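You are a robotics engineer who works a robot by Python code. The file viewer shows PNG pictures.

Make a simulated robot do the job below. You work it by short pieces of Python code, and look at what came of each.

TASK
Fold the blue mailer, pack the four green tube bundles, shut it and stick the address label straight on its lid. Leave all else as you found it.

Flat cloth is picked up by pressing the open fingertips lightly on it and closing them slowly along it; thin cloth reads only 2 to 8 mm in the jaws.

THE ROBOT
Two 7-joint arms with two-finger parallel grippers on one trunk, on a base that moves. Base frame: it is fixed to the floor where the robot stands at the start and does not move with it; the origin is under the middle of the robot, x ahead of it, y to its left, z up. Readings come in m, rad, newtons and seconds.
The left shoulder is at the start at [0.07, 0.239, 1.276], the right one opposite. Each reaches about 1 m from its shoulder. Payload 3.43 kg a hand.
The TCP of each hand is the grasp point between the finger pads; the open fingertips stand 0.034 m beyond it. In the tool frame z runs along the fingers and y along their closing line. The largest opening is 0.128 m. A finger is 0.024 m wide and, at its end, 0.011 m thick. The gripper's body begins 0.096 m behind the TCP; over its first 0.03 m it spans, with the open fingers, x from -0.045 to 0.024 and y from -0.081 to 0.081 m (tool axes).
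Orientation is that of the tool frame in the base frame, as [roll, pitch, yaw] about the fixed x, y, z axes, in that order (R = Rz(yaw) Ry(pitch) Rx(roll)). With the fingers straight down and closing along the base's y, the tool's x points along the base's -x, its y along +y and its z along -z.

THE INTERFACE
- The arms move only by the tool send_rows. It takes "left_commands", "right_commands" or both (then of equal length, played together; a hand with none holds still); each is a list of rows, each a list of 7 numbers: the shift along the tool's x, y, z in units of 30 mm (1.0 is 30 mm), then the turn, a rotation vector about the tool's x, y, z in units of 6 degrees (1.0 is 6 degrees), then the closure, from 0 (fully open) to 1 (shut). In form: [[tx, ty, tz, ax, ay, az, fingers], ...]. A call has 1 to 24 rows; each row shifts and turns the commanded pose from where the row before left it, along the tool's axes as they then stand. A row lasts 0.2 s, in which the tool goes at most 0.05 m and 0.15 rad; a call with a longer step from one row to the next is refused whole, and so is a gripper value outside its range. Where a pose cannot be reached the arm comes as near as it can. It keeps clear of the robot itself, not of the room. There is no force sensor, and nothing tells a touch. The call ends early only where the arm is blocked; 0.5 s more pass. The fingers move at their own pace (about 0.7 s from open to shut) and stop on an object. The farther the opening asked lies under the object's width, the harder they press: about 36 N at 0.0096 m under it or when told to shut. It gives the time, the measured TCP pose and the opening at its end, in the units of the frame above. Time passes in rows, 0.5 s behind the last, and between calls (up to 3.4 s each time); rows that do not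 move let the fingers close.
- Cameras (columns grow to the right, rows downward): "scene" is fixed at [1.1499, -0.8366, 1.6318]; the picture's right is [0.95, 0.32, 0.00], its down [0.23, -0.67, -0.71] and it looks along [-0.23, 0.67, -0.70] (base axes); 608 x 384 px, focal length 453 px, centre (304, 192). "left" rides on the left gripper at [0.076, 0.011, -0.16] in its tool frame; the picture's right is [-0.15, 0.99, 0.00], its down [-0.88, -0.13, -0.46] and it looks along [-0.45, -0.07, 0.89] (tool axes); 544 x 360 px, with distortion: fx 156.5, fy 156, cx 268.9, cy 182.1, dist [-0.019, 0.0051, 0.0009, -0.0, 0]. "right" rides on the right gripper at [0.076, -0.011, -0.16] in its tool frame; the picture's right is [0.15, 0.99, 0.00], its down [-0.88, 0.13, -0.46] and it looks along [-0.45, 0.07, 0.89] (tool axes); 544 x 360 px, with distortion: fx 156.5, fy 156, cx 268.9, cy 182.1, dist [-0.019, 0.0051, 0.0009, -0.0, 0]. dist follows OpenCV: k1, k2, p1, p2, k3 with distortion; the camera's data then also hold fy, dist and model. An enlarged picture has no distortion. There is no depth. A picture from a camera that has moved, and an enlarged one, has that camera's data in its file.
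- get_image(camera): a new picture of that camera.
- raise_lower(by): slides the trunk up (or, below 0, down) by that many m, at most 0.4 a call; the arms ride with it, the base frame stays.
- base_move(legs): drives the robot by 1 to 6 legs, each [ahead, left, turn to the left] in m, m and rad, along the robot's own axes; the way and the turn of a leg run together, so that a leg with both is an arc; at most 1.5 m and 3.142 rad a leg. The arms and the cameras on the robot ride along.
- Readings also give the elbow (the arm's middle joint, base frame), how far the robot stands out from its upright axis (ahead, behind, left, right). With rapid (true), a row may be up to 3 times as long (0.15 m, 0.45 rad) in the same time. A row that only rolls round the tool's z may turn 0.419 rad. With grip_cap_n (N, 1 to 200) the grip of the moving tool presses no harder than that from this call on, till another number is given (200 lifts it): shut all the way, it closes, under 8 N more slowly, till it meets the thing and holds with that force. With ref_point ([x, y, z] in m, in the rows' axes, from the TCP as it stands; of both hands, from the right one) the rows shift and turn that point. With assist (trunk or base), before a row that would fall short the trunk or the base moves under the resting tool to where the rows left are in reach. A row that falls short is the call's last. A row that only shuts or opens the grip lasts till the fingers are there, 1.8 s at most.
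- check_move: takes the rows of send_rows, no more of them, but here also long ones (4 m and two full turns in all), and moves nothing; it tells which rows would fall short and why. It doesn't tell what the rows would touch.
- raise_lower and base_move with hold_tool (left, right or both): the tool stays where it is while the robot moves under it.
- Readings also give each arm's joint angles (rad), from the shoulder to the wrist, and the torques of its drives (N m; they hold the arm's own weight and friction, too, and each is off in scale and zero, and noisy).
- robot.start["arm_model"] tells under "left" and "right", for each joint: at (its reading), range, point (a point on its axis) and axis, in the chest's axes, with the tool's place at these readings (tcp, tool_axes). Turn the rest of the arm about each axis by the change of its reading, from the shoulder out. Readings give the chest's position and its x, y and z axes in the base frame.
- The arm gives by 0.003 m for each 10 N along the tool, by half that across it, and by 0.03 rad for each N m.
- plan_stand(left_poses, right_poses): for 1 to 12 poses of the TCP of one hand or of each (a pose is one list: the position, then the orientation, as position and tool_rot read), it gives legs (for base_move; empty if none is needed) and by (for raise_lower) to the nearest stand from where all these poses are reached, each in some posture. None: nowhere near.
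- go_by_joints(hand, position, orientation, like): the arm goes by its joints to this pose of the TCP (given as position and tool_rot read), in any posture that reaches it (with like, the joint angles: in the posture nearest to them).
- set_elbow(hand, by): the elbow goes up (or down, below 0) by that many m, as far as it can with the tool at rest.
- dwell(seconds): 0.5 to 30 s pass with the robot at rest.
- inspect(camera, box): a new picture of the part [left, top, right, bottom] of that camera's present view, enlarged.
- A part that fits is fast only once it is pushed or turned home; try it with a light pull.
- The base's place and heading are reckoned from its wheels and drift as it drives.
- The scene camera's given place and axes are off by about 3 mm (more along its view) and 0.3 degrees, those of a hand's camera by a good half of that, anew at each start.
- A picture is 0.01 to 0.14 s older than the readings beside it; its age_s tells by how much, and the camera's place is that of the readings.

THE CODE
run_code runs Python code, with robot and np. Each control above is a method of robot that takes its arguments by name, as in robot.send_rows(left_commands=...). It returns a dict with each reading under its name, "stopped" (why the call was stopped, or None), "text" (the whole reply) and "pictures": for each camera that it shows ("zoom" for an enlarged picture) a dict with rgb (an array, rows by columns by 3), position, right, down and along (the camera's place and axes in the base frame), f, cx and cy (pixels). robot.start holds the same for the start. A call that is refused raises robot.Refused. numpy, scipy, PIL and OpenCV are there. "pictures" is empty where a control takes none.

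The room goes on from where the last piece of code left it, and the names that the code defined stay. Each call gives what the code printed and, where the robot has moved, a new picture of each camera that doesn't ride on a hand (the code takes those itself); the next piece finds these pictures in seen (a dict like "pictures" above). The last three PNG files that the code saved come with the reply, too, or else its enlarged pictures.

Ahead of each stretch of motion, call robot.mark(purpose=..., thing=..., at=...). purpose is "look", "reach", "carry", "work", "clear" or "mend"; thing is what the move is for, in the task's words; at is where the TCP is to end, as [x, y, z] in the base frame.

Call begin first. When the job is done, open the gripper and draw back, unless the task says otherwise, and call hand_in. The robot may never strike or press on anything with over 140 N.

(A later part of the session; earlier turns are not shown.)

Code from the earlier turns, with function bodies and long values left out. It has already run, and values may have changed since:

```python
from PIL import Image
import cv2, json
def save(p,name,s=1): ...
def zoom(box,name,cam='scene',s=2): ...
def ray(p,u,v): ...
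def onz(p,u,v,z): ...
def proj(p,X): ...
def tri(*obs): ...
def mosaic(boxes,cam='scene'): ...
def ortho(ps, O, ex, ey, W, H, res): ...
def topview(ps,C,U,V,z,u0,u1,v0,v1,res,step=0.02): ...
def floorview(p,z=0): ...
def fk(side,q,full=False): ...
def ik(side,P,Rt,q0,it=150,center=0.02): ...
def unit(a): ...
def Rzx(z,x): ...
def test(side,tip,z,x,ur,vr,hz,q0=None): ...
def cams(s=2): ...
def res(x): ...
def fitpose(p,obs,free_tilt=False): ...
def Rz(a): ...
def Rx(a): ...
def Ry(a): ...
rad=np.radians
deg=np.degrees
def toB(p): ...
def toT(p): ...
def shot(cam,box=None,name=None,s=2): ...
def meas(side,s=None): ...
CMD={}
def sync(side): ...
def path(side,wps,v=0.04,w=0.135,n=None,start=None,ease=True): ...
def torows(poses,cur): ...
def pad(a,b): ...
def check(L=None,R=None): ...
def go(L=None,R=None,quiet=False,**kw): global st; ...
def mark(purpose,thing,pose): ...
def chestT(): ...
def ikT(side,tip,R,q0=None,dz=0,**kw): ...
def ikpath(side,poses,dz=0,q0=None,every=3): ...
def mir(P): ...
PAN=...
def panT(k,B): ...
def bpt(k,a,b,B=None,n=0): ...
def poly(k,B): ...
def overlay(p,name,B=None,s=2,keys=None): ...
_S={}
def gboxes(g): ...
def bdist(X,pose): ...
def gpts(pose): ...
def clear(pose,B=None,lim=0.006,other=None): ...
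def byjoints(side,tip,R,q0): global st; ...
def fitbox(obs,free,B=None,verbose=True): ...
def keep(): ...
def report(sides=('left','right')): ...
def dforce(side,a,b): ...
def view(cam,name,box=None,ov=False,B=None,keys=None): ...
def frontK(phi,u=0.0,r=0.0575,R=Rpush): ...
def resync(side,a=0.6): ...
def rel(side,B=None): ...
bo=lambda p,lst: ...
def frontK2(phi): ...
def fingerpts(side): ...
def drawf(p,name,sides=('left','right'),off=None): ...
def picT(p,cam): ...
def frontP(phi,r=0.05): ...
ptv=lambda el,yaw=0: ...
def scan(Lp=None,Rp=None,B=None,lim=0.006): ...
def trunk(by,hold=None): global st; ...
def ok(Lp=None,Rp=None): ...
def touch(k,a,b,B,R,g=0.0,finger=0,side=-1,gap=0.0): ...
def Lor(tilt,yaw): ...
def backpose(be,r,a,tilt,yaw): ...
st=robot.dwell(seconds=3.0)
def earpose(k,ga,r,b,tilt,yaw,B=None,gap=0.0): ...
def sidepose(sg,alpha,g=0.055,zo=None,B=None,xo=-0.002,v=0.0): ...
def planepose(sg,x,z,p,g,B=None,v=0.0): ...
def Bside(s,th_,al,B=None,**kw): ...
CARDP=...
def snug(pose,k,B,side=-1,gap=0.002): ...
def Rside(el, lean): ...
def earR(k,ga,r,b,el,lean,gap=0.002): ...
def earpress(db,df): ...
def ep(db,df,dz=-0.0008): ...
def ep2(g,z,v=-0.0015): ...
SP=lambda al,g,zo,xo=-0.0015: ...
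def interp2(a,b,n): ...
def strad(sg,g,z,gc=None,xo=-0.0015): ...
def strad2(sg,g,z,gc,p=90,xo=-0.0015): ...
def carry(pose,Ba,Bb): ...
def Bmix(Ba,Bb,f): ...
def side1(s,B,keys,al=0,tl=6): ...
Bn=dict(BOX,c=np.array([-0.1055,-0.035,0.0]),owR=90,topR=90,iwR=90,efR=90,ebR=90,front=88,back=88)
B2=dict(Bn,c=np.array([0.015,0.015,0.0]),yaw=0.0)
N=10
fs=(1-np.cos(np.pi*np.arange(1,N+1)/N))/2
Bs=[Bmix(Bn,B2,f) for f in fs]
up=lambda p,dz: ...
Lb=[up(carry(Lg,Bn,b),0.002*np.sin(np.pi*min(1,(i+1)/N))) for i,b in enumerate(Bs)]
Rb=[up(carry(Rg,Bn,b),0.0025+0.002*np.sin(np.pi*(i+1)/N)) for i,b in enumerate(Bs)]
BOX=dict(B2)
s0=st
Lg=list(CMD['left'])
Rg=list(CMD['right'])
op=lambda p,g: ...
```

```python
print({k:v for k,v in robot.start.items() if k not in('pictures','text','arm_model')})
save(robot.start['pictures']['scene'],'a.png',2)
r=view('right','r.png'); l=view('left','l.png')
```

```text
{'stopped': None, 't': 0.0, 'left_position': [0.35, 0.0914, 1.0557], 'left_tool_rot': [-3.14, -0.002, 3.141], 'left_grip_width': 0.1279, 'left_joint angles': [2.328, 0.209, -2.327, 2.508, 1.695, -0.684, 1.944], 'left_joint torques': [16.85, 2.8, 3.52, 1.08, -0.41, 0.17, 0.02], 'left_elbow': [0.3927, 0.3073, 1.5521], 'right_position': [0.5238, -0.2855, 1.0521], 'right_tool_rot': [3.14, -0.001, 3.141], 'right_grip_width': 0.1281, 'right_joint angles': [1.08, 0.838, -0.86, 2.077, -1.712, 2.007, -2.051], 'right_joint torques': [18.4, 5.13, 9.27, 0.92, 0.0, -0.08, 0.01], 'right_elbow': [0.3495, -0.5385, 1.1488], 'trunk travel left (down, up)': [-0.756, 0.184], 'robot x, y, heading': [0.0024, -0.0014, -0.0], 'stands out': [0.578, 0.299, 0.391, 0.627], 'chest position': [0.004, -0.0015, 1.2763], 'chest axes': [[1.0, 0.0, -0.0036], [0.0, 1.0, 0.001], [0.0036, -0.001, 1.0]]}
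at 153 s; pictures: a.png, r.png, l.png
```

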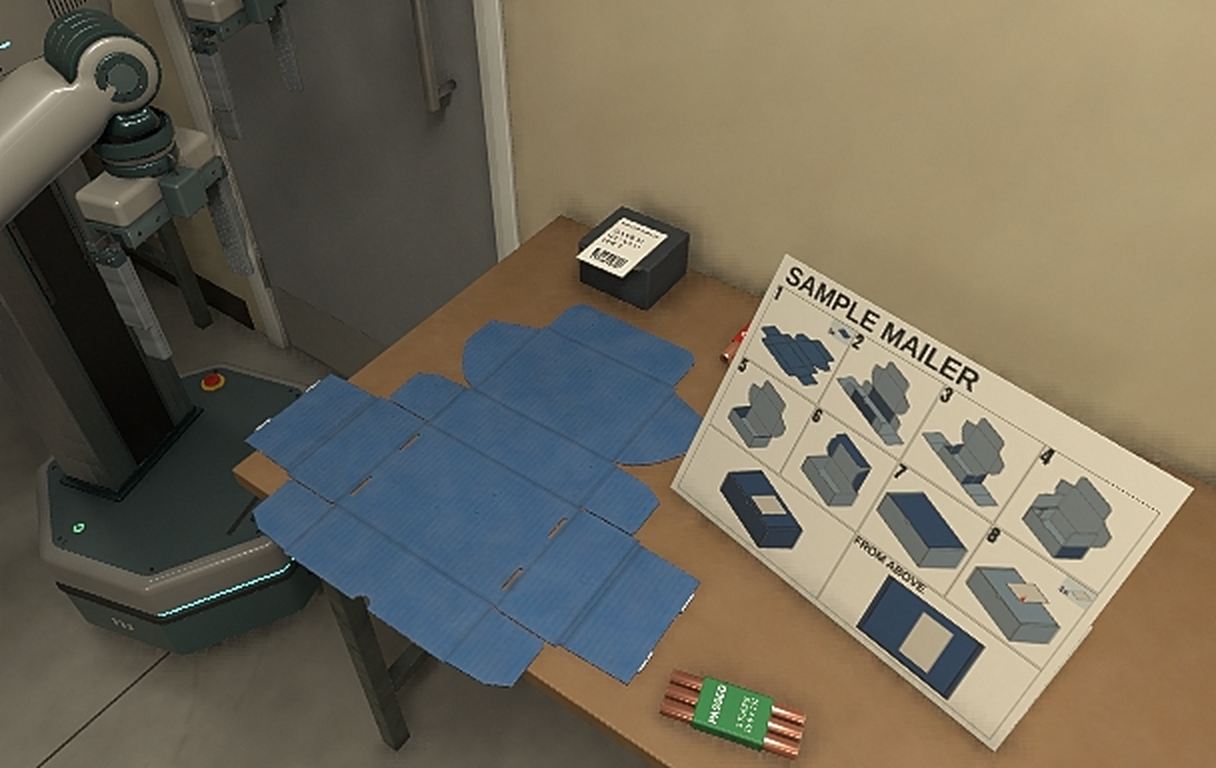

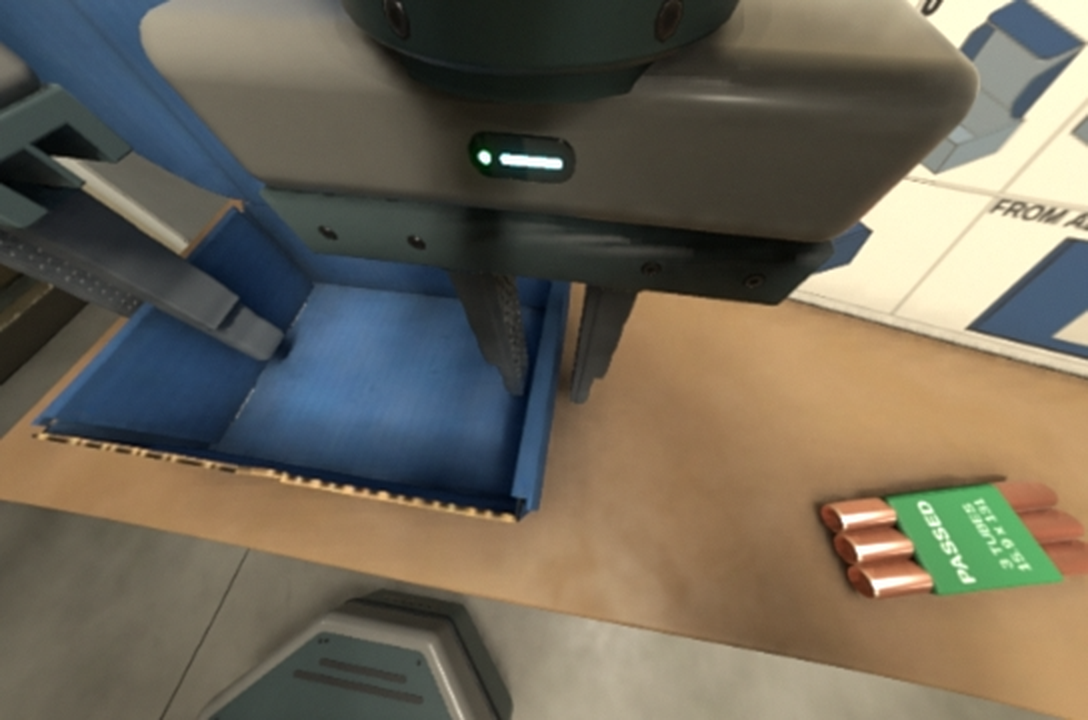

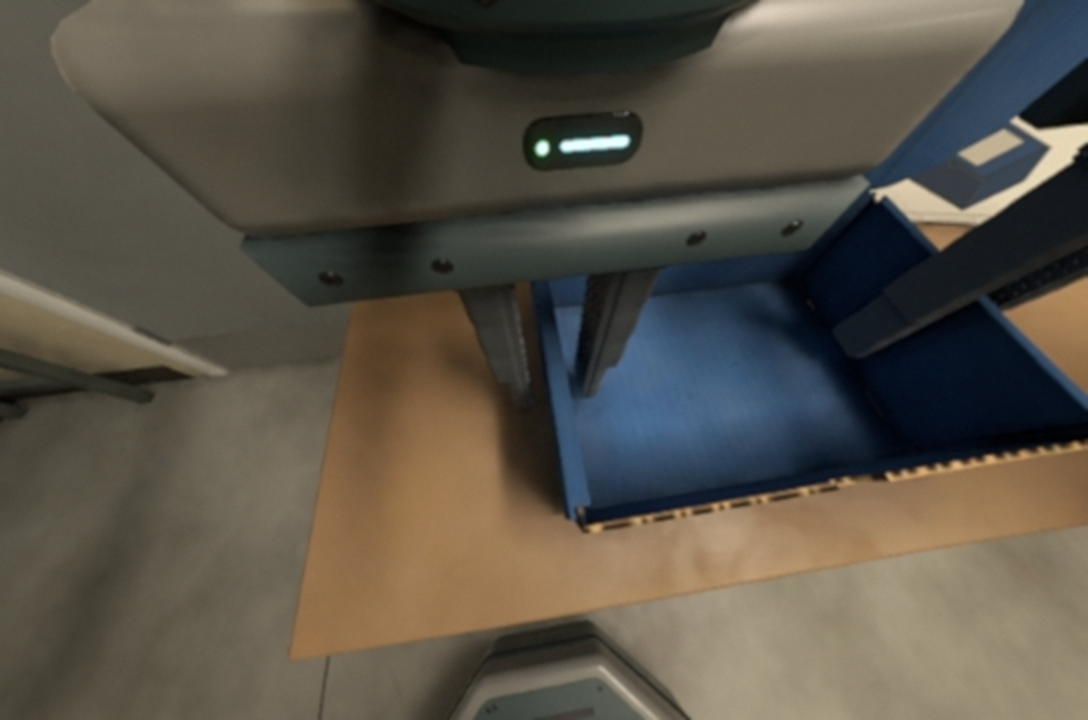

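```python
BOX['c']=np.array([0.016,0.015,0.0])
def pressrows(side,sg):
    c=CMD[side]; R=planepose(sg,0,0,90,0,BOX)[1]; u=BOX['c'][0]+sg*0.1125; v=BOX['c'][1]
    u0=c[0][0]
    return [[np.array([u0,v,0.035]),c[1],0.03],[np.array([u0,v,0.062]),R,0.03],[np.array([u0,v,0.085]),R,0.03],[np.array([(u+u0)/2,v,0.092]),R,0.03],[np.array([u,v,0.090]),R,0.0],[np.array([u,v,0.083]),R,0.0],[np.array([u,v,0.075]),R,0.0],[np.array([u,v,0.068]),R,0.0]]
Lp=pressrows('left',-1); Rp=pressrows('right',1)
print(ok(Lp,Rp))
mark('work','blue mailer: press side walls down',Rp[-1]); s0=st
go(L=Lp,R=Rp)
print(dforce('left',s0,st)[0],dforce('right',s0,st)[0])
a=view('scene','a.png',box=[165,185,295,305]); l=view('left','l.png',box=[120,80,320,240])
```

```text
True
left tip [-97.7  13.5  77.6] dev [-1.2 -1.5  9.6] rot [ 0.34 -0.09  0.03] w 0.0001 q [ 1.52  0.1  -1.52  1.49  1.52 -1.61  1.38] el [-0.42 -0.09  0.33]
right tip [129.1  14.7  79. ] dev [ 0.6 -0.3 11. ] rot [ 0.4   0.09 -0.15] w 0.0002 q [ 1.32  0.86 -1.23  1.82  1.45 -1.75  0.93] el [ 0.38 -0.21  0.29]
t 154.9 chest z 1.1554 None {"left joints allow a turn about the tool's z of": [4.363, -1.571], "right joints allow a turn about the tool's z of": [2.094, -3.84]}
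[  0.8529   0.5552 -20.1083] [ -1.8366   1.8508 -20.1611]
at 155 s; pictures: scene, a.png, l.png
```

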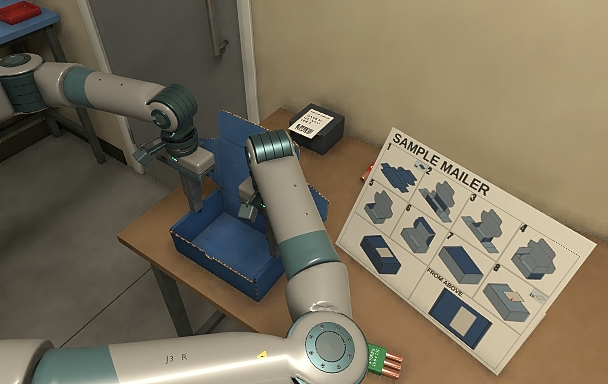

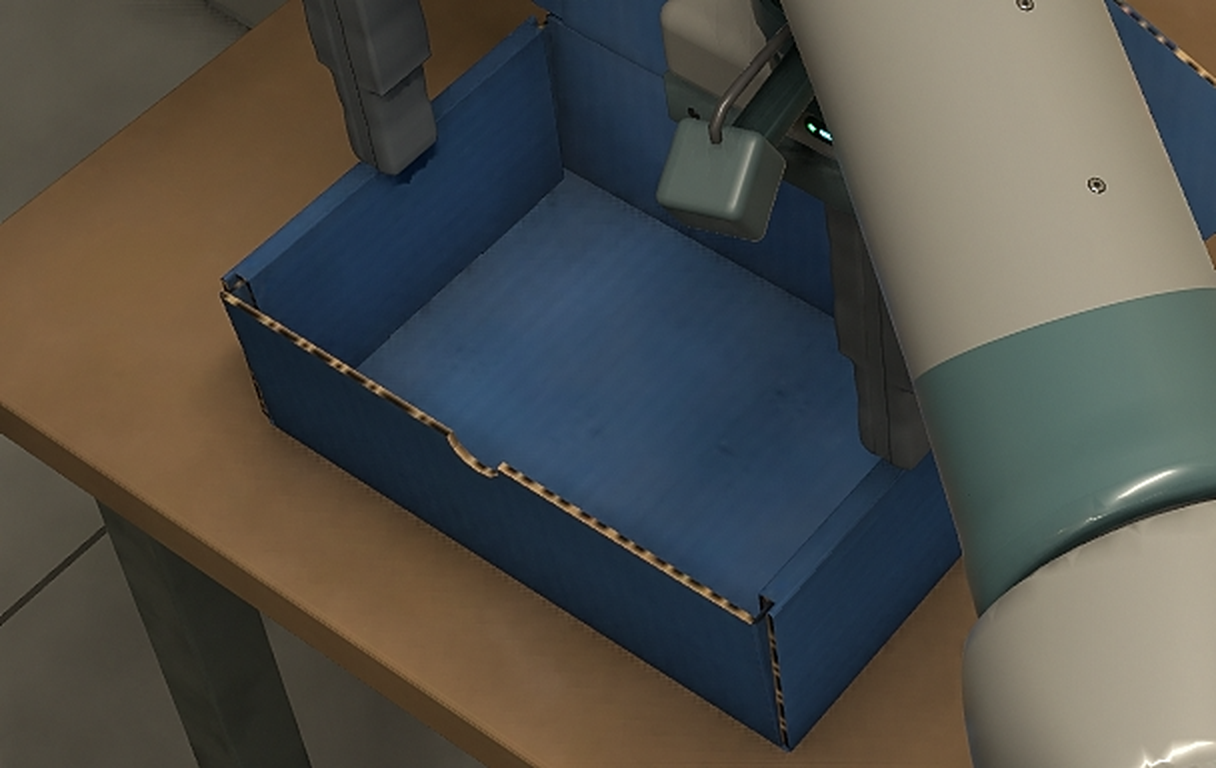

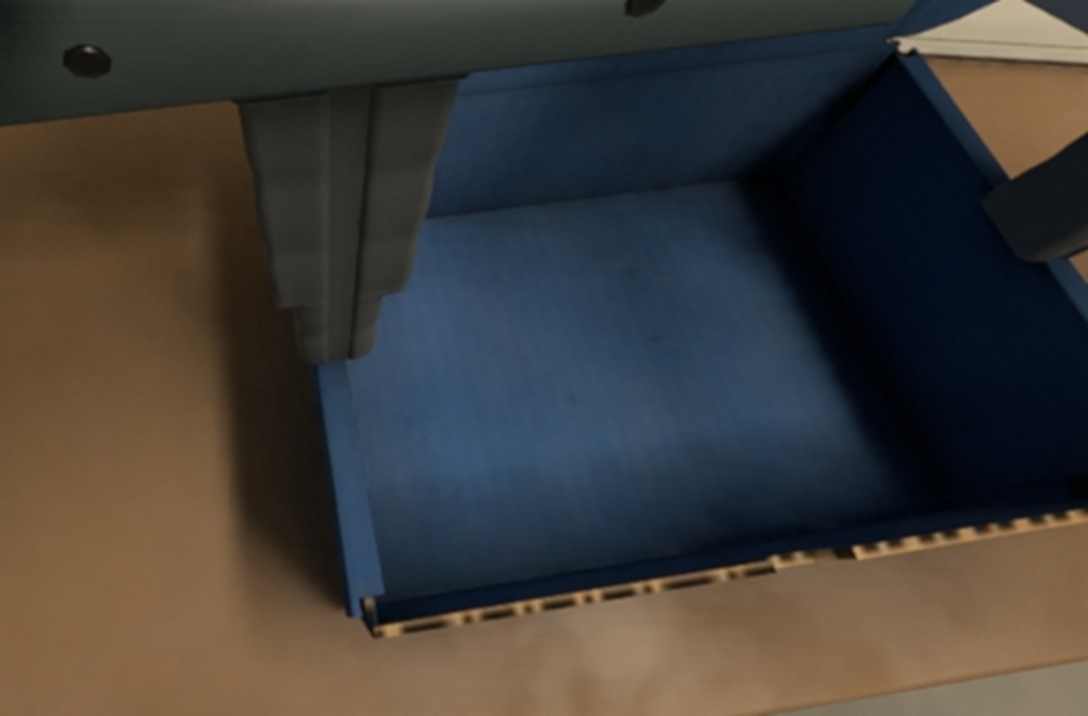

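```python
c=view('right','c.png',box=[285,60,485,220])
Bf=fitbox([(a,'front',-115,-154,223,294),(a,'front',115,-154,757,622),(a,'base',118,-76.5,791,748),(a,'base',-118,-76.5,270,420),(a,'back',-115,153,549,16),(l,'front',-115,-154,372,632),(l,'back',115,153,893,42)],['u','v','yaw','front','back'],BOX)
g1=view('scene','b.png',box=[320,320,420,384]); r=view('right','r.png',box=[0,20,180,140])
```

```text
{'u': 15.7, 'v': 15.0, 'yaw': 0.2, 'front': 85.9, 'back': 86.0} res [2.5 2.7 0.5 0.3 1.7 3.8 2. ]
at 155 s; pictures: c.png, b.png, r.png
```

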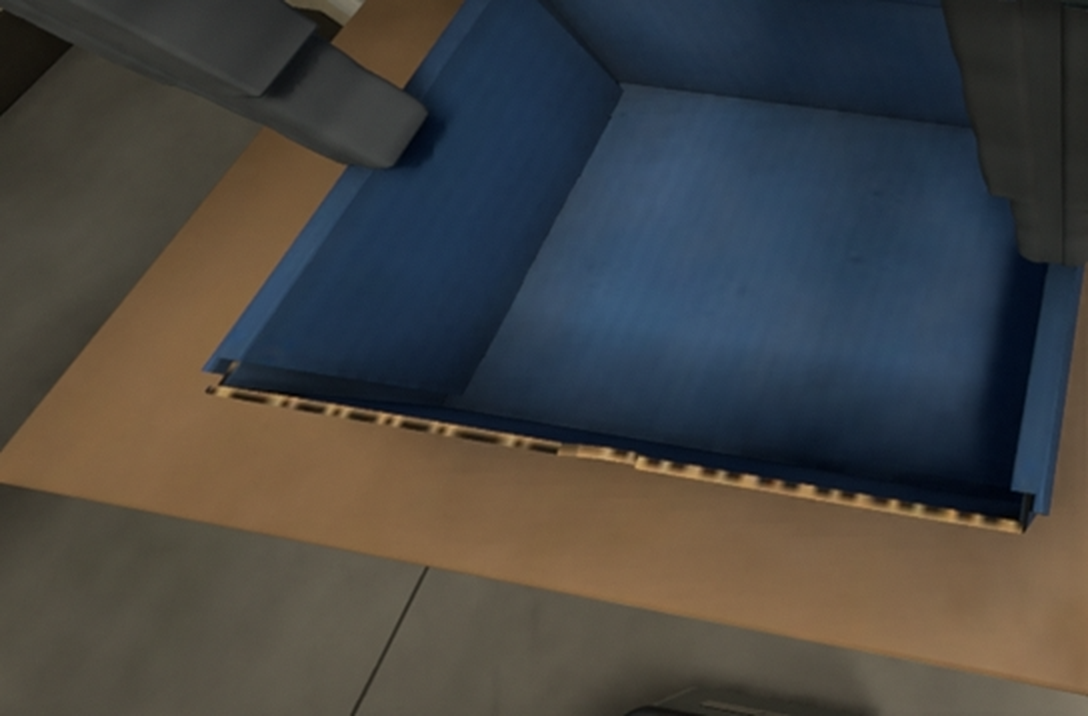

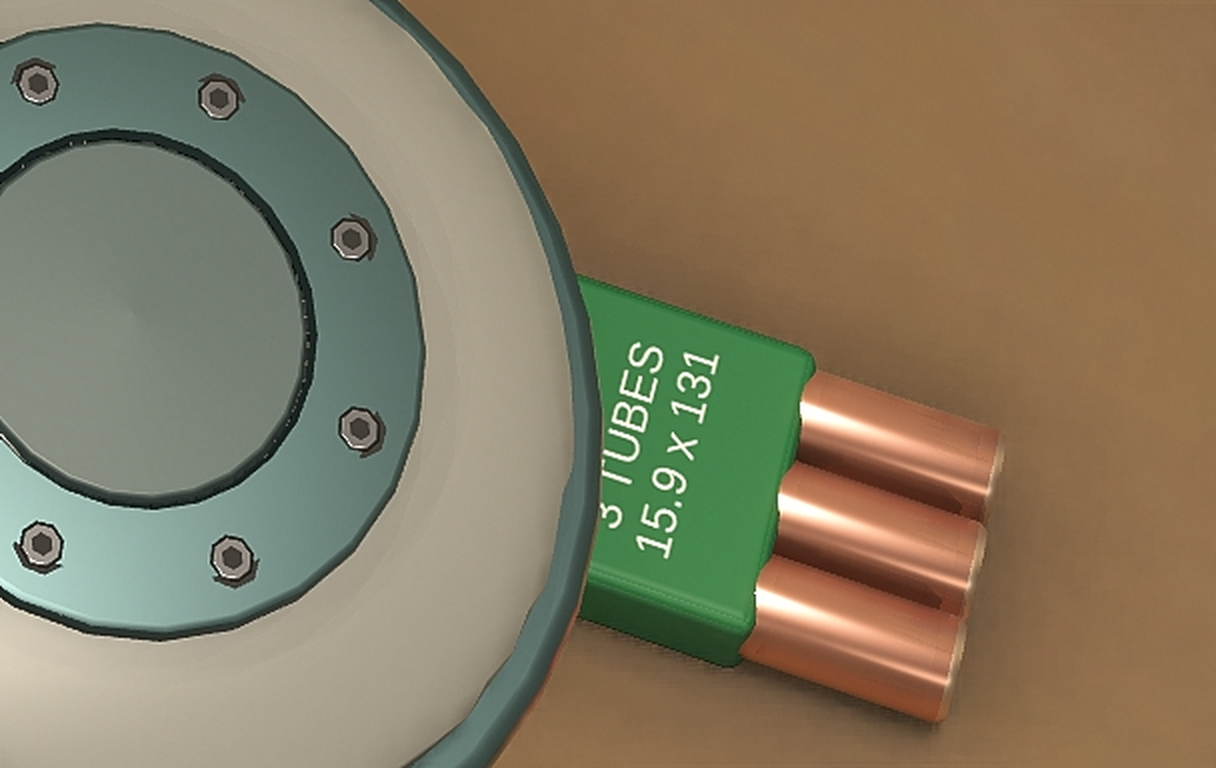

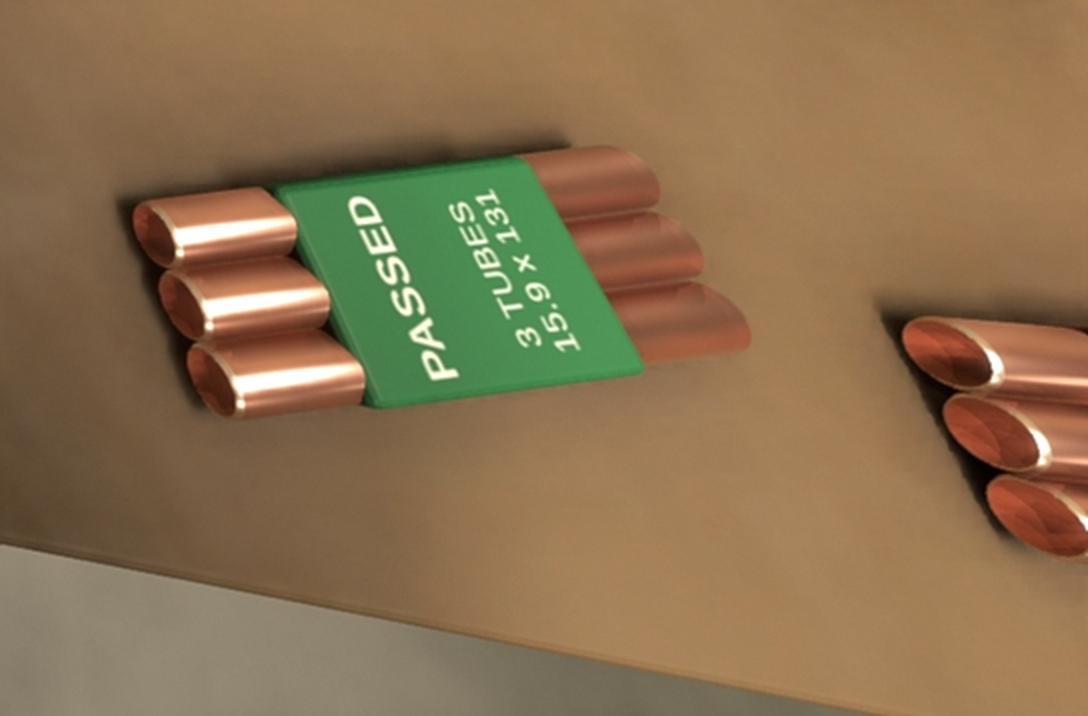

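```python
BOX=Bf
print(tri((g1,813/2,356/2),(r,520/2,156/2)),tri((g1,752/2,625/2),(r,643/2,372/2)))
for z in(0.016,):
    Pb=np.array([onz(r,x/2,y/2,z) for x,y in[(277,187),(520,156),(643,372),(377,406)]]); print(Pb)
    print(onz(g1,813/2,356/2,z),onz(g1,752/2,625/2,z))
s00=picT(robot.start['pictures']['scene'],'scene')
def bandfit(Pb):
    c=Pb.mean(0); e=(Pb[1]-Pb[0]+Pb[2]-Pb[3])/2; w=(Pb[0]-Pb[3]+Pb[1]-Pb[2])/2
    return c,deg(np.arctan2(e[1],e[0])),deg(np.arctan2(w[1],w[0]))-90,np.linalg.norm(e),np.linalg.norm(w)
print(bandfit(Pb))
print(bandfit(np.array([onz(s00,x/2,y/2,0.016) for x,y in[(707,677),(773,699),(761,744),(694,721)]])))
```

```text
(array([ 0.4028, -0.0094,  0.0122]), [0.0006, 0.0006]) (array([ 0.4146, -0.054 ,  0.0123]), [0.0003, 0.0003])
[[ 0.336  -0.0261  0.016 ]
 [ 0.3993 -0.0096  0.016 ]
 [ 0.4105 -0.0544  0.016 ]
 [ 0.3475 -0.0702  0.016 ]]
[ 0.4031 -0.012   0.016 ] [ 0.4151 -0.0553  0.016 ]
(array([ 0.3733, -0.04  ,  0.016 ]), np.float64(14.3387350619519), np.float64(14.284217386923814), np.float64(0.0651686621366854), np.float64(0.04587726215333097))
(array([ 0.3767, -0.0424,  0.016 ]), np.float64(14.463732612789034), np.float64(14.32299001301628), np.float64(0.06331697068855646), np.float64(0.045780052961819986))
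at 155 s; pictures: none, as the robot has not moved
```

```python
Rv=lambda a:Rzx([0,0,-1],[np.cos(rad(a)),np.sin(rad(a)),0])
G1=np.array([0.3765,-0.040,0.002])
for a_ in(194.3,14.3): print(a_,ikT('right',G1,Rv(a_)))
cR=CMD['right']; cL=CMD['left']
Rp=path('right',[(cR[0]+[0,0,0.03],None,0.0,0.02),(np.array([0.23,-0.02,0.115]),Rv(-115),0.04),(G1+[-0.02,0,0.085],Rv(-160),0.075),(G1+[0,0,0.05],Rv(-165.7),0.075)],v=0.045,w=0.14)
Lp=path('left',[(cL[0]+[0,0,0.03],None,0.0,0.02),(np.array([-0.25,-0.03,0.13]),Rv(-85),0.02),(np.array([-0.60,-0.20,0.12]),Rv(-60),0.03)],v=0.047)
print(len(Rp),len(Lp),ok(Lp,Rp),scan(Lp,Rp,BOX,0.012)); ikpath('right',Rp); ikpath('left',Lp)
print(min(min(bdist(CARDP,r).values()) for r in Rp))
```

```text
194.3 (array([ 1.2349,  1.2791, -1.3605,  1.6559,  1.4676, -1.4695,  1.6994]), np.float64(5.441179210649824e-16), np.float64(0.5376264930019439), array([ 0.4699, -0.3628,  0.3094]))
14.3 (array([ 1.2561,  1.2803, -1.388 ,  1.6561,  1.4731, -1.4618, -1.4411]), np.float64(4.3687361410943725e-16), np.float64(0.5452873943004379), array([ 0.47  , -0.3625,  0.3118]))
0 L [('ebL', 'f+tip', 10.4), ('efL', 'f+tip', 10.7), ('owL', 'f+tip', -1.5), ('topL', 'f+tip', -1.5), ('iwL', 'f+tip', -0.3)] R [('owR', 'f-tip', 0.9), ('topR', 'f+tip', 0.9), ('iwR', 'f+tip', 0.9)]
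13 18 True 1
0 [ 1.37  0.86 -1.29  1.8   1.47 -1.72  0.92] 0.0 0.29 [ 0.37 -0.21  0.3 ]
3 [ 1.51  0.99 -1.41  1.84  1.57 -1.68  1.1 ] 0.0 0.32 [ 0.41 -0.25  0.34]
6 [ 1.56  1.16 -1.48  1.83  1.59 -1.65  1.31] 0.0 0.35 [ 0.45 -0.31  0.36]
9 [ 1.57  1.25 -1.52  1.77  1.58 -1.62  1.55] 0.0 0.39 [ 0.47 -0.35  0.35]
12 [ 1.48  1.3  -1.55  1.68  1.54 -1.51  1.71] 0.0 0.49 [ 0.47 -0.36  0.34]
0 [ 1.54  0.09 -1.55  1.46  1.54 -1.59  1.36] 0.0 0.42 [-0.42 -0.09  0.34]
3 [ 1.64  0.17 -1.59  1.56  1.64 -1.57  1.41] 0.0 0.44 [-0.45 -0.09  0.38]
6 [ 1.71  0.48 -1.64  1.88  1.7  -1.53  1.48] 0.0 0.47 [-0.58 -0.12  0.41]
9 [ 1.76  0.73 -1.68  2.08  1.7  -1.52  1.55] 0.0 0.43 [-0.67 -0.18  0.41]
12 [ 1.78  1.01 -1.7   2.23  1.69 -1.54  1.54] 0.0 0.28 [-0.76 -0.27  0.4 ]
15 [ 1.79  1.32 -1.69  2.32  1.68 -1.6   1.46] 0.0 0.2 [-0.82 -0.38  0.38]
17 [ 1.76  1.47 -1.65  2.33  1.66 -1.64  1.38] 0.0 0.18 [-0.83 -0.44  0.36]
0.11171488886650607
at 155 s; pictures: scene
```

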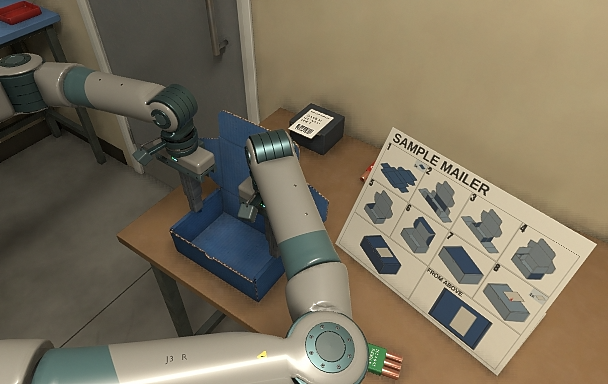

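```python
Lp=path('left',[(cL[0]+[0,0,0.03],None,0.0,0.02),(np.array([-0.25,-0.02,0.125]),Rv(-87),0.02),(np.array([-0.56,-0.15,0.12]),Rv(-75),0.03)],v=0.048)
print(len(Lp),ok(Lp,Rp))
mark('reach','green tube bundle',Rp[-1])
go(L=Lp,R=Rp)
r=view('right','r.png',box=[172,40,372,200])
```

```text
16 True
left tip [-561.8 -149.9  120.7] dev [-1.8  0.1  0.7] rot [-0.08  0.31 -0.19] w 0.0296 q [ 1.51  1.31 -1.38  2.26  1.64 -1.68  1.21] el [-0.81 -0.38  0.35]
right tip [376.3 -41.2  51.5] dev [-0.2 -1.2 -0.5] rot [-0.06 -0.13 -0.08] w 0.0748 q [ 1.17  1.29 -1.14  1.7   1.46 -1.62  1.72] el [ 0.47 -0.37  0.31]
t 158.8 chest z 1.1572 None {"left joints allow a turn about the tool's z of": [4.189, -1.745], "right joints allow a turn about the tool's z of": [1.222, -4.712]}
at 159 s; pictures: scene, r.png
```

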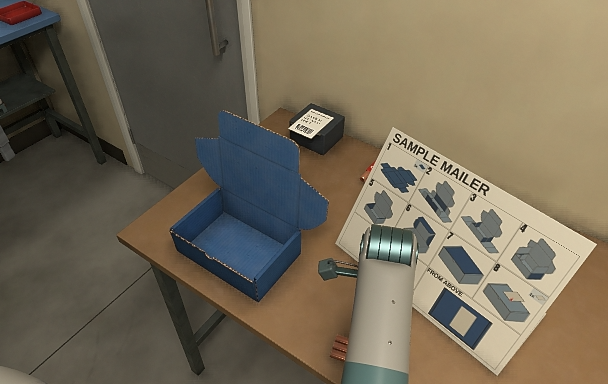

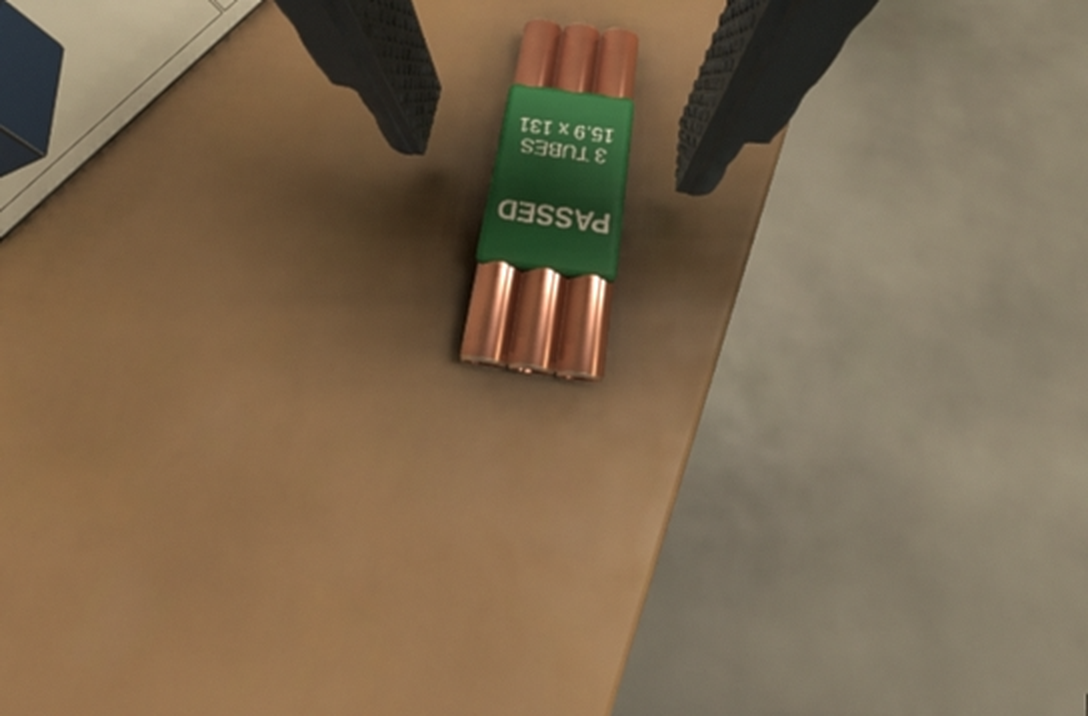

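```python
def band(p,near,z=0.0145,rr=0.09,name=None):
    res=0.0004; n=int(2*rr/res); O=np.array([near[0]-rr,near[1]+rr,z])
    im=ortho([p],O,[1,0,0],[0,-1,0],n,n,res); f=im.astype(float)
    m=((f[...,1]>1.25*f[...,0]+4)&(f[...,1]>1.15*f[...,2])).astype(np.uint8); m=cv2.morphologyEx(m,cv2.MORPH_CLOSE,np.ones((9,9),np.uint8))
    k,lab,stt,cen=cv2.connectedComponentsWithStats(m)
    i=min([j for j in range(1,k) if stt[j,4]>2000],key=lambda j:np.hypot(*(cen[j]-n/2)))
    ys,xs=np.nonzero(lab==i); rc=cv2.minAreaRect(np.c_[xs,ys].astype(np.float32)); bp=cv2.boxPoints(rc)
    if name: cv2.polylines(im,[bp.astype(np.int32)],True,(255,255,0),1); Image.fromarray(im).resize((2*n,2*n)).save(name)
    Q=O[:2]+(bp+.5)*res*[1,-1]; e=max([Q[1]-Q[0],Q[2]-Q[1]],key=np.linalg.norm)
    return Q.mean(0),deg(np.arctan2(e[1],e[0]))%180,np.round(np.array(rc[1])*res,4)
print(band(r,G1,name='a.png'))
```

```text
(array([ 0.3781, -0.043 ]), np.float64(14.420772687021731), array([0.0472, 0.067 ]))
at 159 s; pictures: a.png
```

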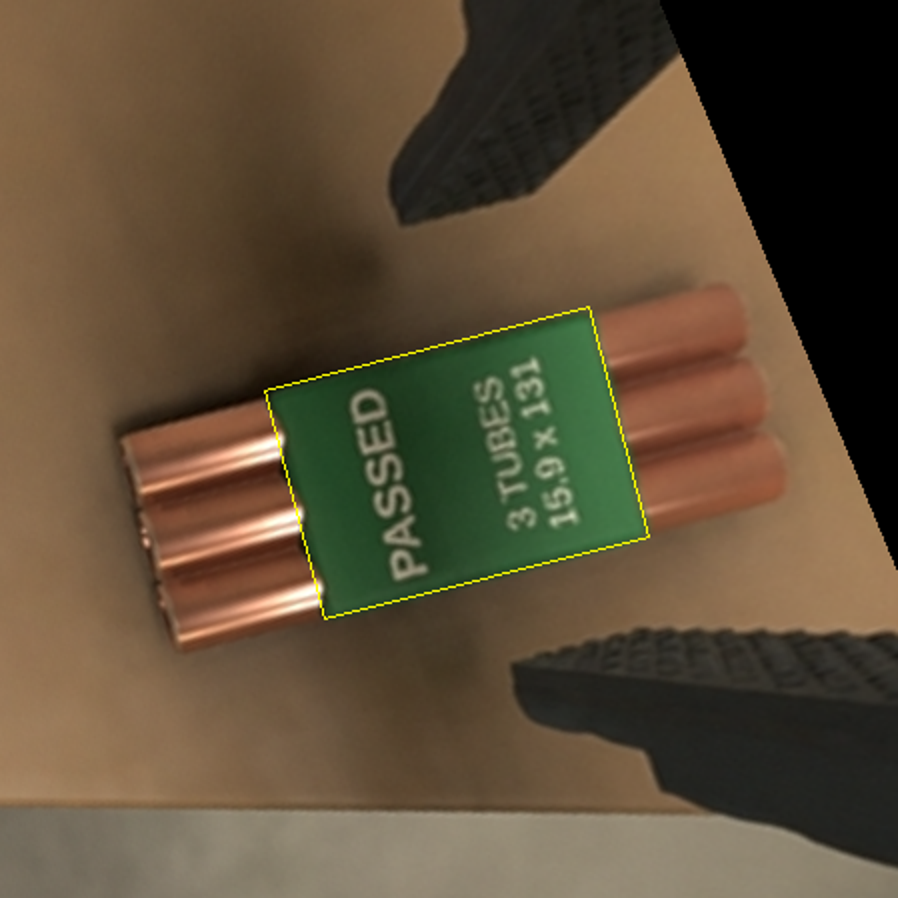

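```python
def bunpts(pose,dz=0.004):
    X=np.array(np.meshgrid(np.linspace(-.066,.066,23),np.linspace(-.025,.025,9),[dz,dz-0.009,dz-0.018])).reshape(3,-1).T
    return X@pose[1].T+pose[0]
from scipy.spatial import cKDTree
def boxcloud(B): return np.vstack([_S[k]@panT(k,B)[0].T+panT(k,B)[1] for k in PAN if k!='base'])
def bunclear(poses,B=None):
    T1=cKDTree(boxcloud(B or BOX)); T2=cKDTree(CARDP)
    return [(round(T1.query(bunpts(p))[0].min()*1000),round(T2.query(bunpts(p))[0].min()*1000)) for p in poses]
G1=np.array([0.378,-0.0425,0.002]); R1=Rv(-165.6)
Rp=path('right',[(G1,R1,0.070)],v=0.022)
mark('reach','green tube bundle',Rp[-1])
go(R=Rp+[[G1,R1,0.036]],quiet=True); report(('right',))
def slot(k,B=None):
    B=B or BOX; return bpt('base',[-35,35,-35,35][k],2,B)+[0,0,0.0045+(0.0175 if k>1 else 0)],Rv(-90+B['yaw'])
S0,RS=slot(0)
Rc=path('right',[(G1+[-0.005,0,0.04],R1,None,0.03),(np.array([0.26,-0.035,0.112]),Rv(-138),None),(np.array([0.10,-0.005,0.118]),Rv(-100),None),(S0*[1,1,0]+[0,-0.001,0.098],RS,None,0.04)],v=0.045,w=0.14)
print(len(Rc),ok(None,Rc),scan(None,Rc,BOX,0.012),bunclear(Rc))
```

```text
right tip [377.5 -43.2   2.7] dev [-0.5 -0.7  0.7] rot [-0.3  -0.13 -0.12] w 0.0483 q [ 1.09  1.28 -1.17  1.68  1.43 -1.52  1.71] el [ 0.47 -0.37  0.3 ]
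t 161.1 chest z 1.1572 None {"right joints allow a turn about the tool's z of": [1.222, -4.712]}
14 True 0 [(173, 99), (168, 105), (147, 115), (112, 129), (79, 139), (54, 143), (37, 146), (34, 148), (35, 151), (35, 154), (31, 161), (25, 177), (20, 200), (16, 215)]
at 161 s; pictures: scene
```

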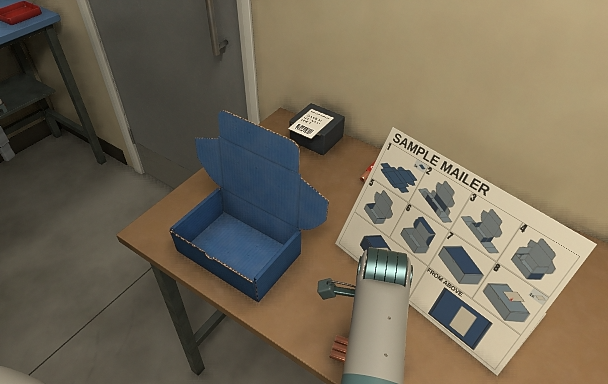

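```python
mark('carry','green tube bundle',[S0,RS])
go(R=Rc)
def drawb(p,pose,name):
    im=np.array(Image.fromarray(p['rgb'].astype(np.uint8)).resize((p['rgb'].shape[1]*2,p['rgb'].shape[0]*2),Image.LANCZOS))
    Q=np.array([[x,y,-0.005] for x,y in[(-.0655,-.024),(.0655,-.024),(.0655,.024),(-.0655,.024)]])@pose[1].T+pose[0]
    cv2.polylines(im,[(proj(p,Q)*2).astype(np.int32)],True,(255,255,0),1); Image.fromarray(im).save(name)
r=view('right','r.png',box=[152,40,392,240]); drawb(r,meas('right'),'r.png')
a=view('scene','a.png',box=[160,170,310,305]); drawb(a,meas('right'),'a.png')
```

```text
left tip [-563.1 -150.   120. ] dev [-3.1  0.   0. ] rot [-0.08  0.31 -0.13] w 0.0296 q [ 1.56  1.31 -1.43  2.26  1.65 -1.68  1.21] el [-0.81 -0.38  0.36]
right tip [-19.3  16.3  98.2] dev [-0.   0.4  0.2] rot [-0.11 -0.49 -0.27] w 0.0483 q [ 1.43  0.58 -1.32  1.8   1.49 -1.77  1.21] el [ 0.28 -0.14  0.31]
t 165.3 chest z 1.1558 None {"right joints allow a turn about the tool's z of": [1.745, -4.189]}
at 165 s; pictures: scene, r.png, a.png
```

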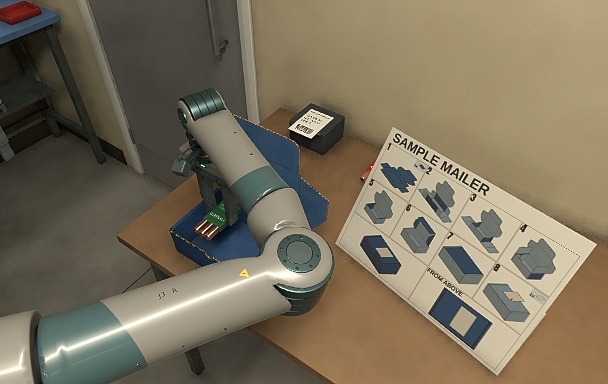

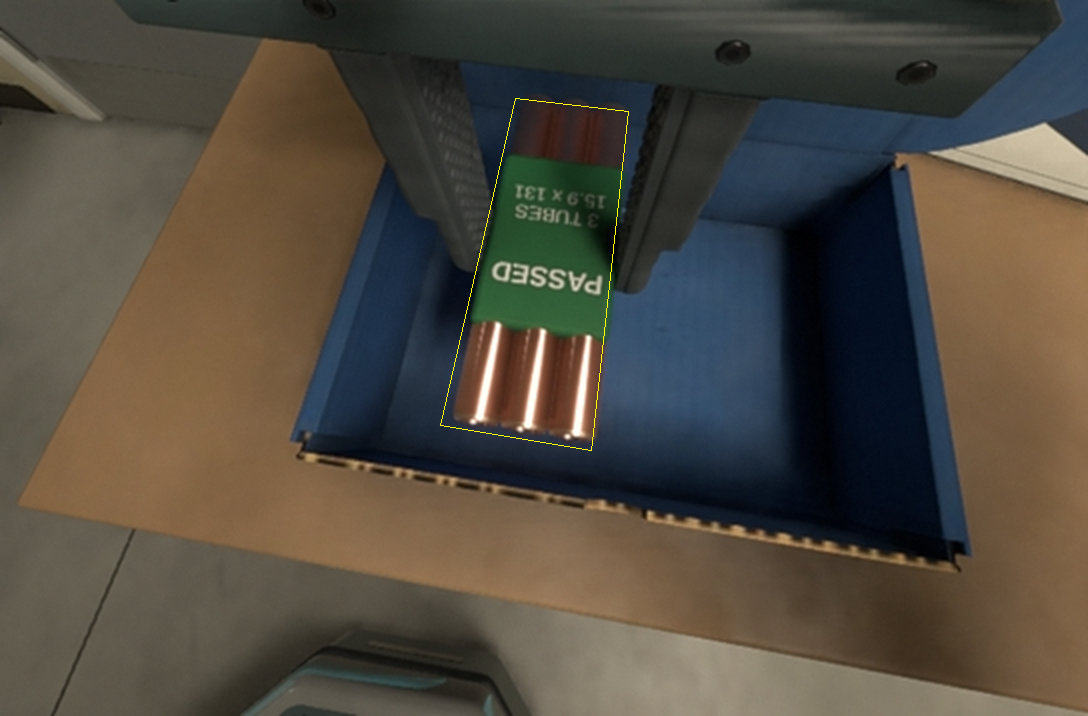

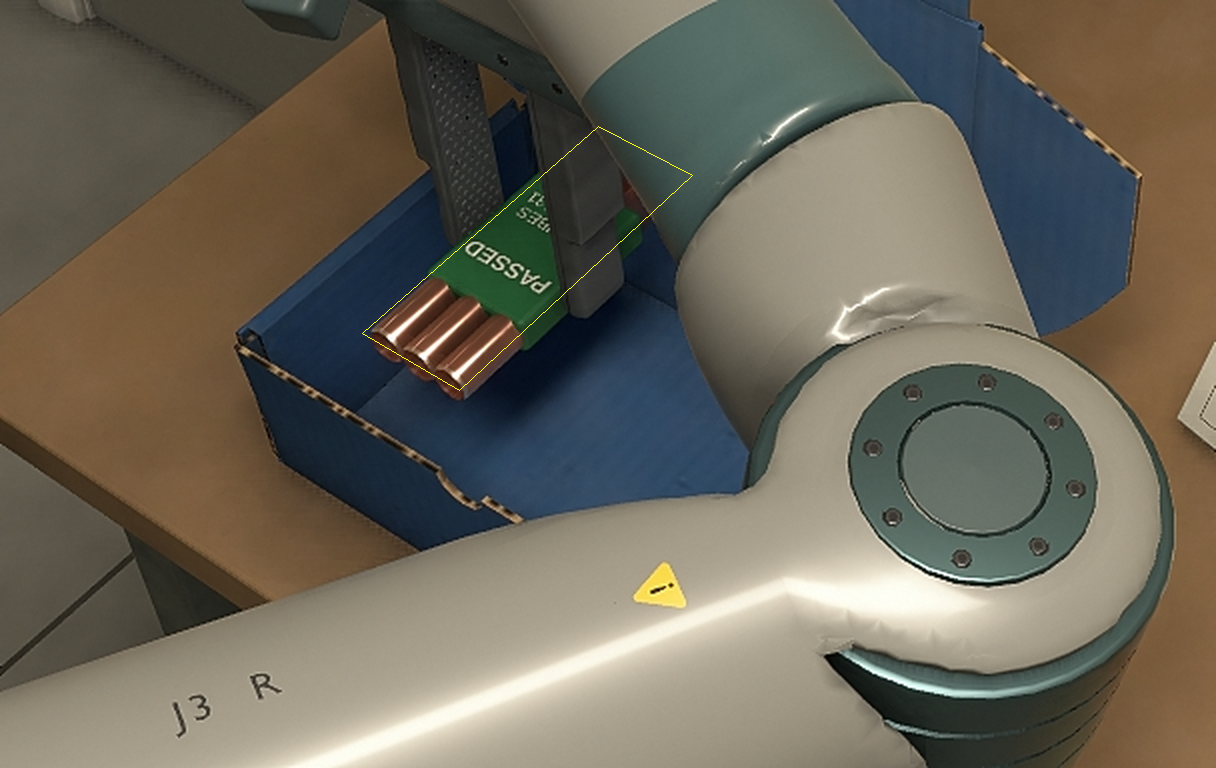

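```python
t,R=meas('right')
for X,e in (tri((r,524/2,421/2),(a,420/2,352/2)),tri((r,603/2,337/2),(a,527/2,323/2))): print((X-t)@R,e)
```

```text
[ 0.0609 -0.0017 -0.0072] [0.0006, 0.0006]
[ 0.0298 -0.0239 -0.0073] [0.0007, 0.0007]
at 165 s; pictures: none, as the robot has not moved
```

```python
S=S0+[0,-0.002,0.001]
Rp=path('right',[(S+[0,0,0.02],RS,None,0.035),(S,RS,None,0.012)])
s0=st; go(R=Rp+[[S,RS,0.036]],quiet=True); report(('right',)); print(dforce('right',s0,st)[0])
mark('clear','green tube bundle',[S+[0,0,0.12],RS])
go(R=[[S,RS,0.060]]+path('right',[(S+[0,0,0.03],RS,0.060,0.025),(S+[0.0,-0.01,0.125],RS,0.075)],v=0.048,start=[S,RS,0.060]),quiet=True); report(('right',))
r=view('right','r.png',box=[152,40,392,240]); print(band(r,S,z=0.0165))
```

```text
right tip [-18.8  15.2   6.2] dev [0.5 0.3 0.7] rot [ 0.   -0.49 -0.27] w 0.0483 q [ 1.29  0.59 -1.37  1.79  1.35 -1.66  1.18] el [ 0.28 -0.15  0.25]
t 166.7 chest z 1.1559 None {"right joints allow a turn about the tool's z of": [1.92, -4.189]}
[ 0.6139 -3.9273  1.2188]
right tip [-20.2   3.3 130.2] dev [-1.  -1.6 -0.3] rot [ 0.23 -0.43  0.19] w 0.0748 q [ 1.51  0.59 -1.35  1.84  1.56 -1.77  1.24] el [ 0.28 -0.14  0.34]
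t 169.2 chest z 1.1554 None {"right joints allow a turn about the tool's z of": [1.745, -4.189]}
(array([-0.0167,  0.0155]), np.float64(90.0), array([0.068, 0.048]))
at 169 s; pictures: scene, r.png
```

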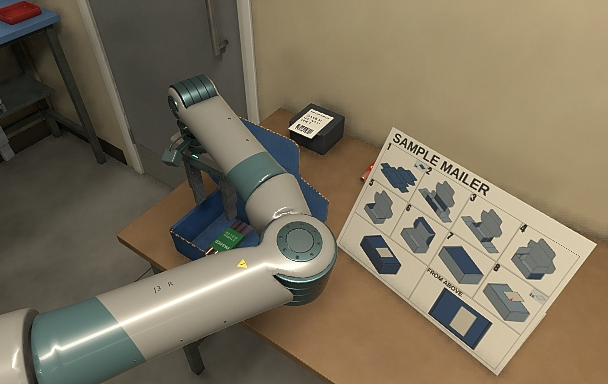

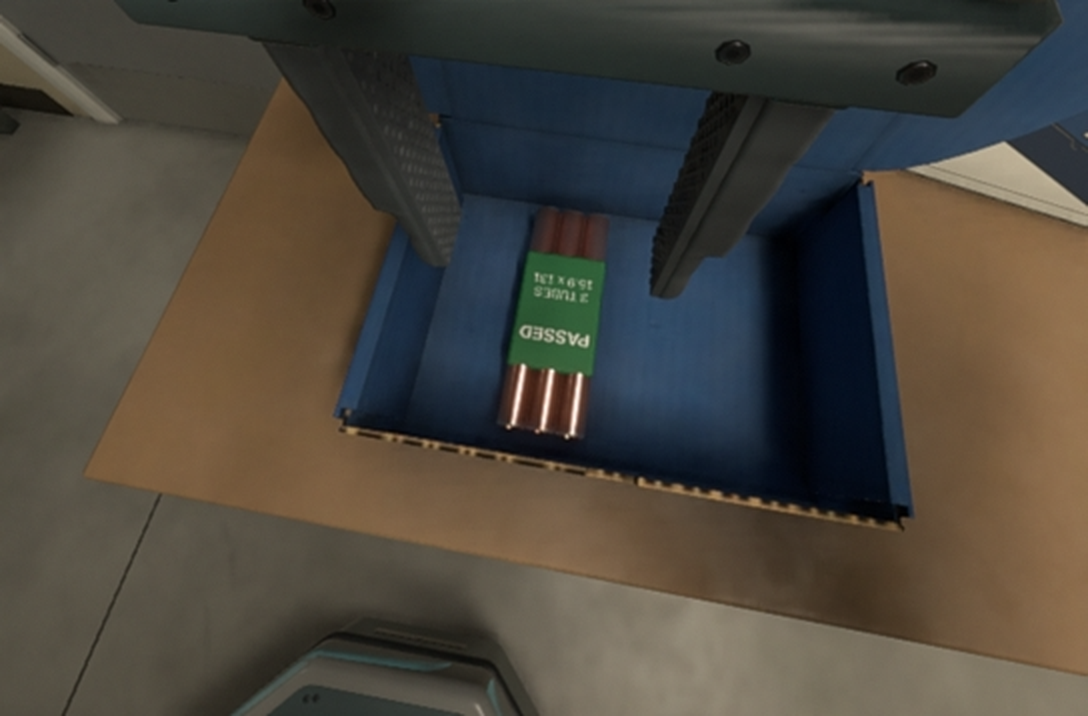

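```python
print('leg',onz(s00,397/2,748/2,-0.803),onz(s00,408/2,735/2,-0.803),onz(s00,385/2,738/2,-0.803))
c,A=chestT(); print('chest',c,A[:,0])
for n,(x,y,z) in {'base top corner':(140,585,-0.56),'b2':(48,545,-0.56),'b3':(310,390,-0.56),'col':(125,490,-0.55),'col2':(196,415,-0.55),'col3':(68,480,-0.55)}.items():
    P=toB(onz(s00,x/2,y/2,z)); print(n,np.round(P,2))
r0=view('right','r.png'); print('nose',onz(r0,400/2,590/2,-0.56))
def ikS(side,tip,R,S,q0=None):
    c,A=chestT(); d=np.array([S[0]-c[0],S[1]-c[1],0])
    q,e,mg,el=ikT(side,np.array(tip)-d,R,q0,dz=S[2]); return q,e,mg,el+d
for S in[(0.22,-0.30,0.2),(0.22,-0.26,0.25),(0.22,-0.26,0.15)]:
    print(S)
    for tip,a_ in[((0.224,0.443,0),-90),((0.38,0.42,0),-180),((0.55,0.42,0),-90),((0.65,0.4,0),-90),((0.224,0.40,0.33),-90),((0.05,0.015,0.0),-90),((0.05,0.015,0.33),-90)]:
        q,e,mg,el=ikS('right',tip,Rv(a_),S); print('  ',tip,np.round(q,2),round(e,3),round(mg,2),np.round(el,2))
```

```text
leg [-0.2142 -0.0632 -0.803 ] [-0.2145 -0.0343 -0.803 ] [-0.2452 -0.0622 -0.803 ]
chest [-0.1688 -0.5765  0.3524] [-0.0062  1.     -0.0037]
base top corner [ 0.06 -0.28  0.24]
b2 [-0.16 -0.27  0.24]
b3 [0.05 0.25 0.24]
col [-0.11 -0.12  0.25]
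col2 [-0.12  0.09  0.25]
col3 [-0.23 -0.14  0.25]
nose [-0.318  -0.2805 -0.56  ]
(0.22, -0.3, 0.2)
   (0.224, 0.443, 0) [ 1.15 -0.23 -1.27  0.17  1.1  -1.23  0.43] 0.002 0.14 [0.33 0.14 0.4 ]
   (0.38, 0.42, 0) [ 1.04  0.28 -1.26  0.92  1.08 -1.38  2.18] 0.0 0.63 [0.54 0.14 0.35]
   (0.55, 0.42, 0) [ 1.07  0.52 -1.34  0.9   1.25 -1.29  0.38] 0.0 0.72 [0.64 0.11 0.37]
   (0.65, 0.4, 0) [ 1.04  0.65 -1.3   0.89  1.28 -1.26  0.23] 0.0 0.74 [0.69 0.08 0.38]
   (0.224, 0.4, 0.33) [ 1.69  0.16 -1.65  1.17  1.7  -1.56  1.01] 0.0 0.45 [0.49 0.19 0.6 ]
   (0.05, 0.015, 0.0) [ 0.91 -0.11 -1.76  1.71  0.91 -1.58  1.89] 0.0 0.29 [0.38 0.1  0.29]
   (0.05, 0.015, 0.33) [ 1.87 -0.18 -1.65  1.98  1.79 -1.33  2.13] 0.0 0.22 [0.34 0.16 0.67]
(0.22, -0.26, 0.25)
   (0.224, 0.443, 0) [ 1.04 -0.08 -1.36  0.54  1.08 -1.24  0.65] 0.0 0.32 [0.39 0.18 0.39]
   (0.38, 0.42, 0) [ 0.9   0.3  -1.17  1.01  0.95 -1.37  2.22] 0.0 0.63 [0.56 0.14 0.36]
   (0.55, 0.42, 0) [ 0.97  0.56 -1.33  1.    1.19 -1.23  0.45] 0.0 0.78 [0.66 0.13 0.4 ]
   (0.65, 0.4, 0) [ 0.93  0.69 -1.28  0.98  1.24 -1.2   0.28] 0.0 0.81 [0.71 0.09 0.4 ]
   (0.224, 0.4, 0.33) [ 1.62  0.22 -1.67  1.36  1.64 -1.5   1.15] 0.0 0.51 [0.52 0.23 0.62]
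   (0.05, 0.015, 0.0) [ 0.72 -0.1  -1.73  1.67  0.72 -1.61  1.83] 0.0 0.3 [0.38 0.08 0.28]
   (0.05, 0.015, 0.33) [ 1.76 -0.25 -1.69  2.06  1.65 -1.34  2.29] 0.0 0.15 [0.32 0.21 0.67]
(0.22, -0.26, 0.15)
   (0.224, 0.443, 0) [ 1.19  0.07 -1.49  0.91  1.24 -1.38  0.86] 0.0 0.47 [0.45 0.21 0.35]
   (0.38, 0.42, 0) [ 1.08  0.42 -1.32  1.25  1.13 -1.47  2.38] 0.0 0.54 [0.6  0.17 0.32]
   (0.55, 0.42, 0) [ 1.13  0.68 -1.43  1.24  1.29 -1.33  0.58] 0.0 0.67 [0.7  0.13 0.36]
   (0.65, 0.4, 0) [ 1.09  0.82 -1.38  1.22  1.32 -1.31  0.41] 0.0 0.7 [0.75 0.09 0.36]
   (0.224, 0.4, 0.33) [ 1.79  0.21 -1.67  1.33  1.79 -1.57  1.12] 0.0 0.44 [0.51 0.22 0.59]
   (0.05, 0.015, 0.0) [ 1.01 -0.16 -1.8   1.86  1.   -1.61  2.08] 0.0 0.24 [0.36 0.16 0.27]
   (0.05, 0.015, 0.33) [ 2.03 -0.21 -1.59  2.02  1.94 -1.28  2.18] 0.0 0.19 [0.33 0.18 0.69]
at 169 s; pictures: r.png
```

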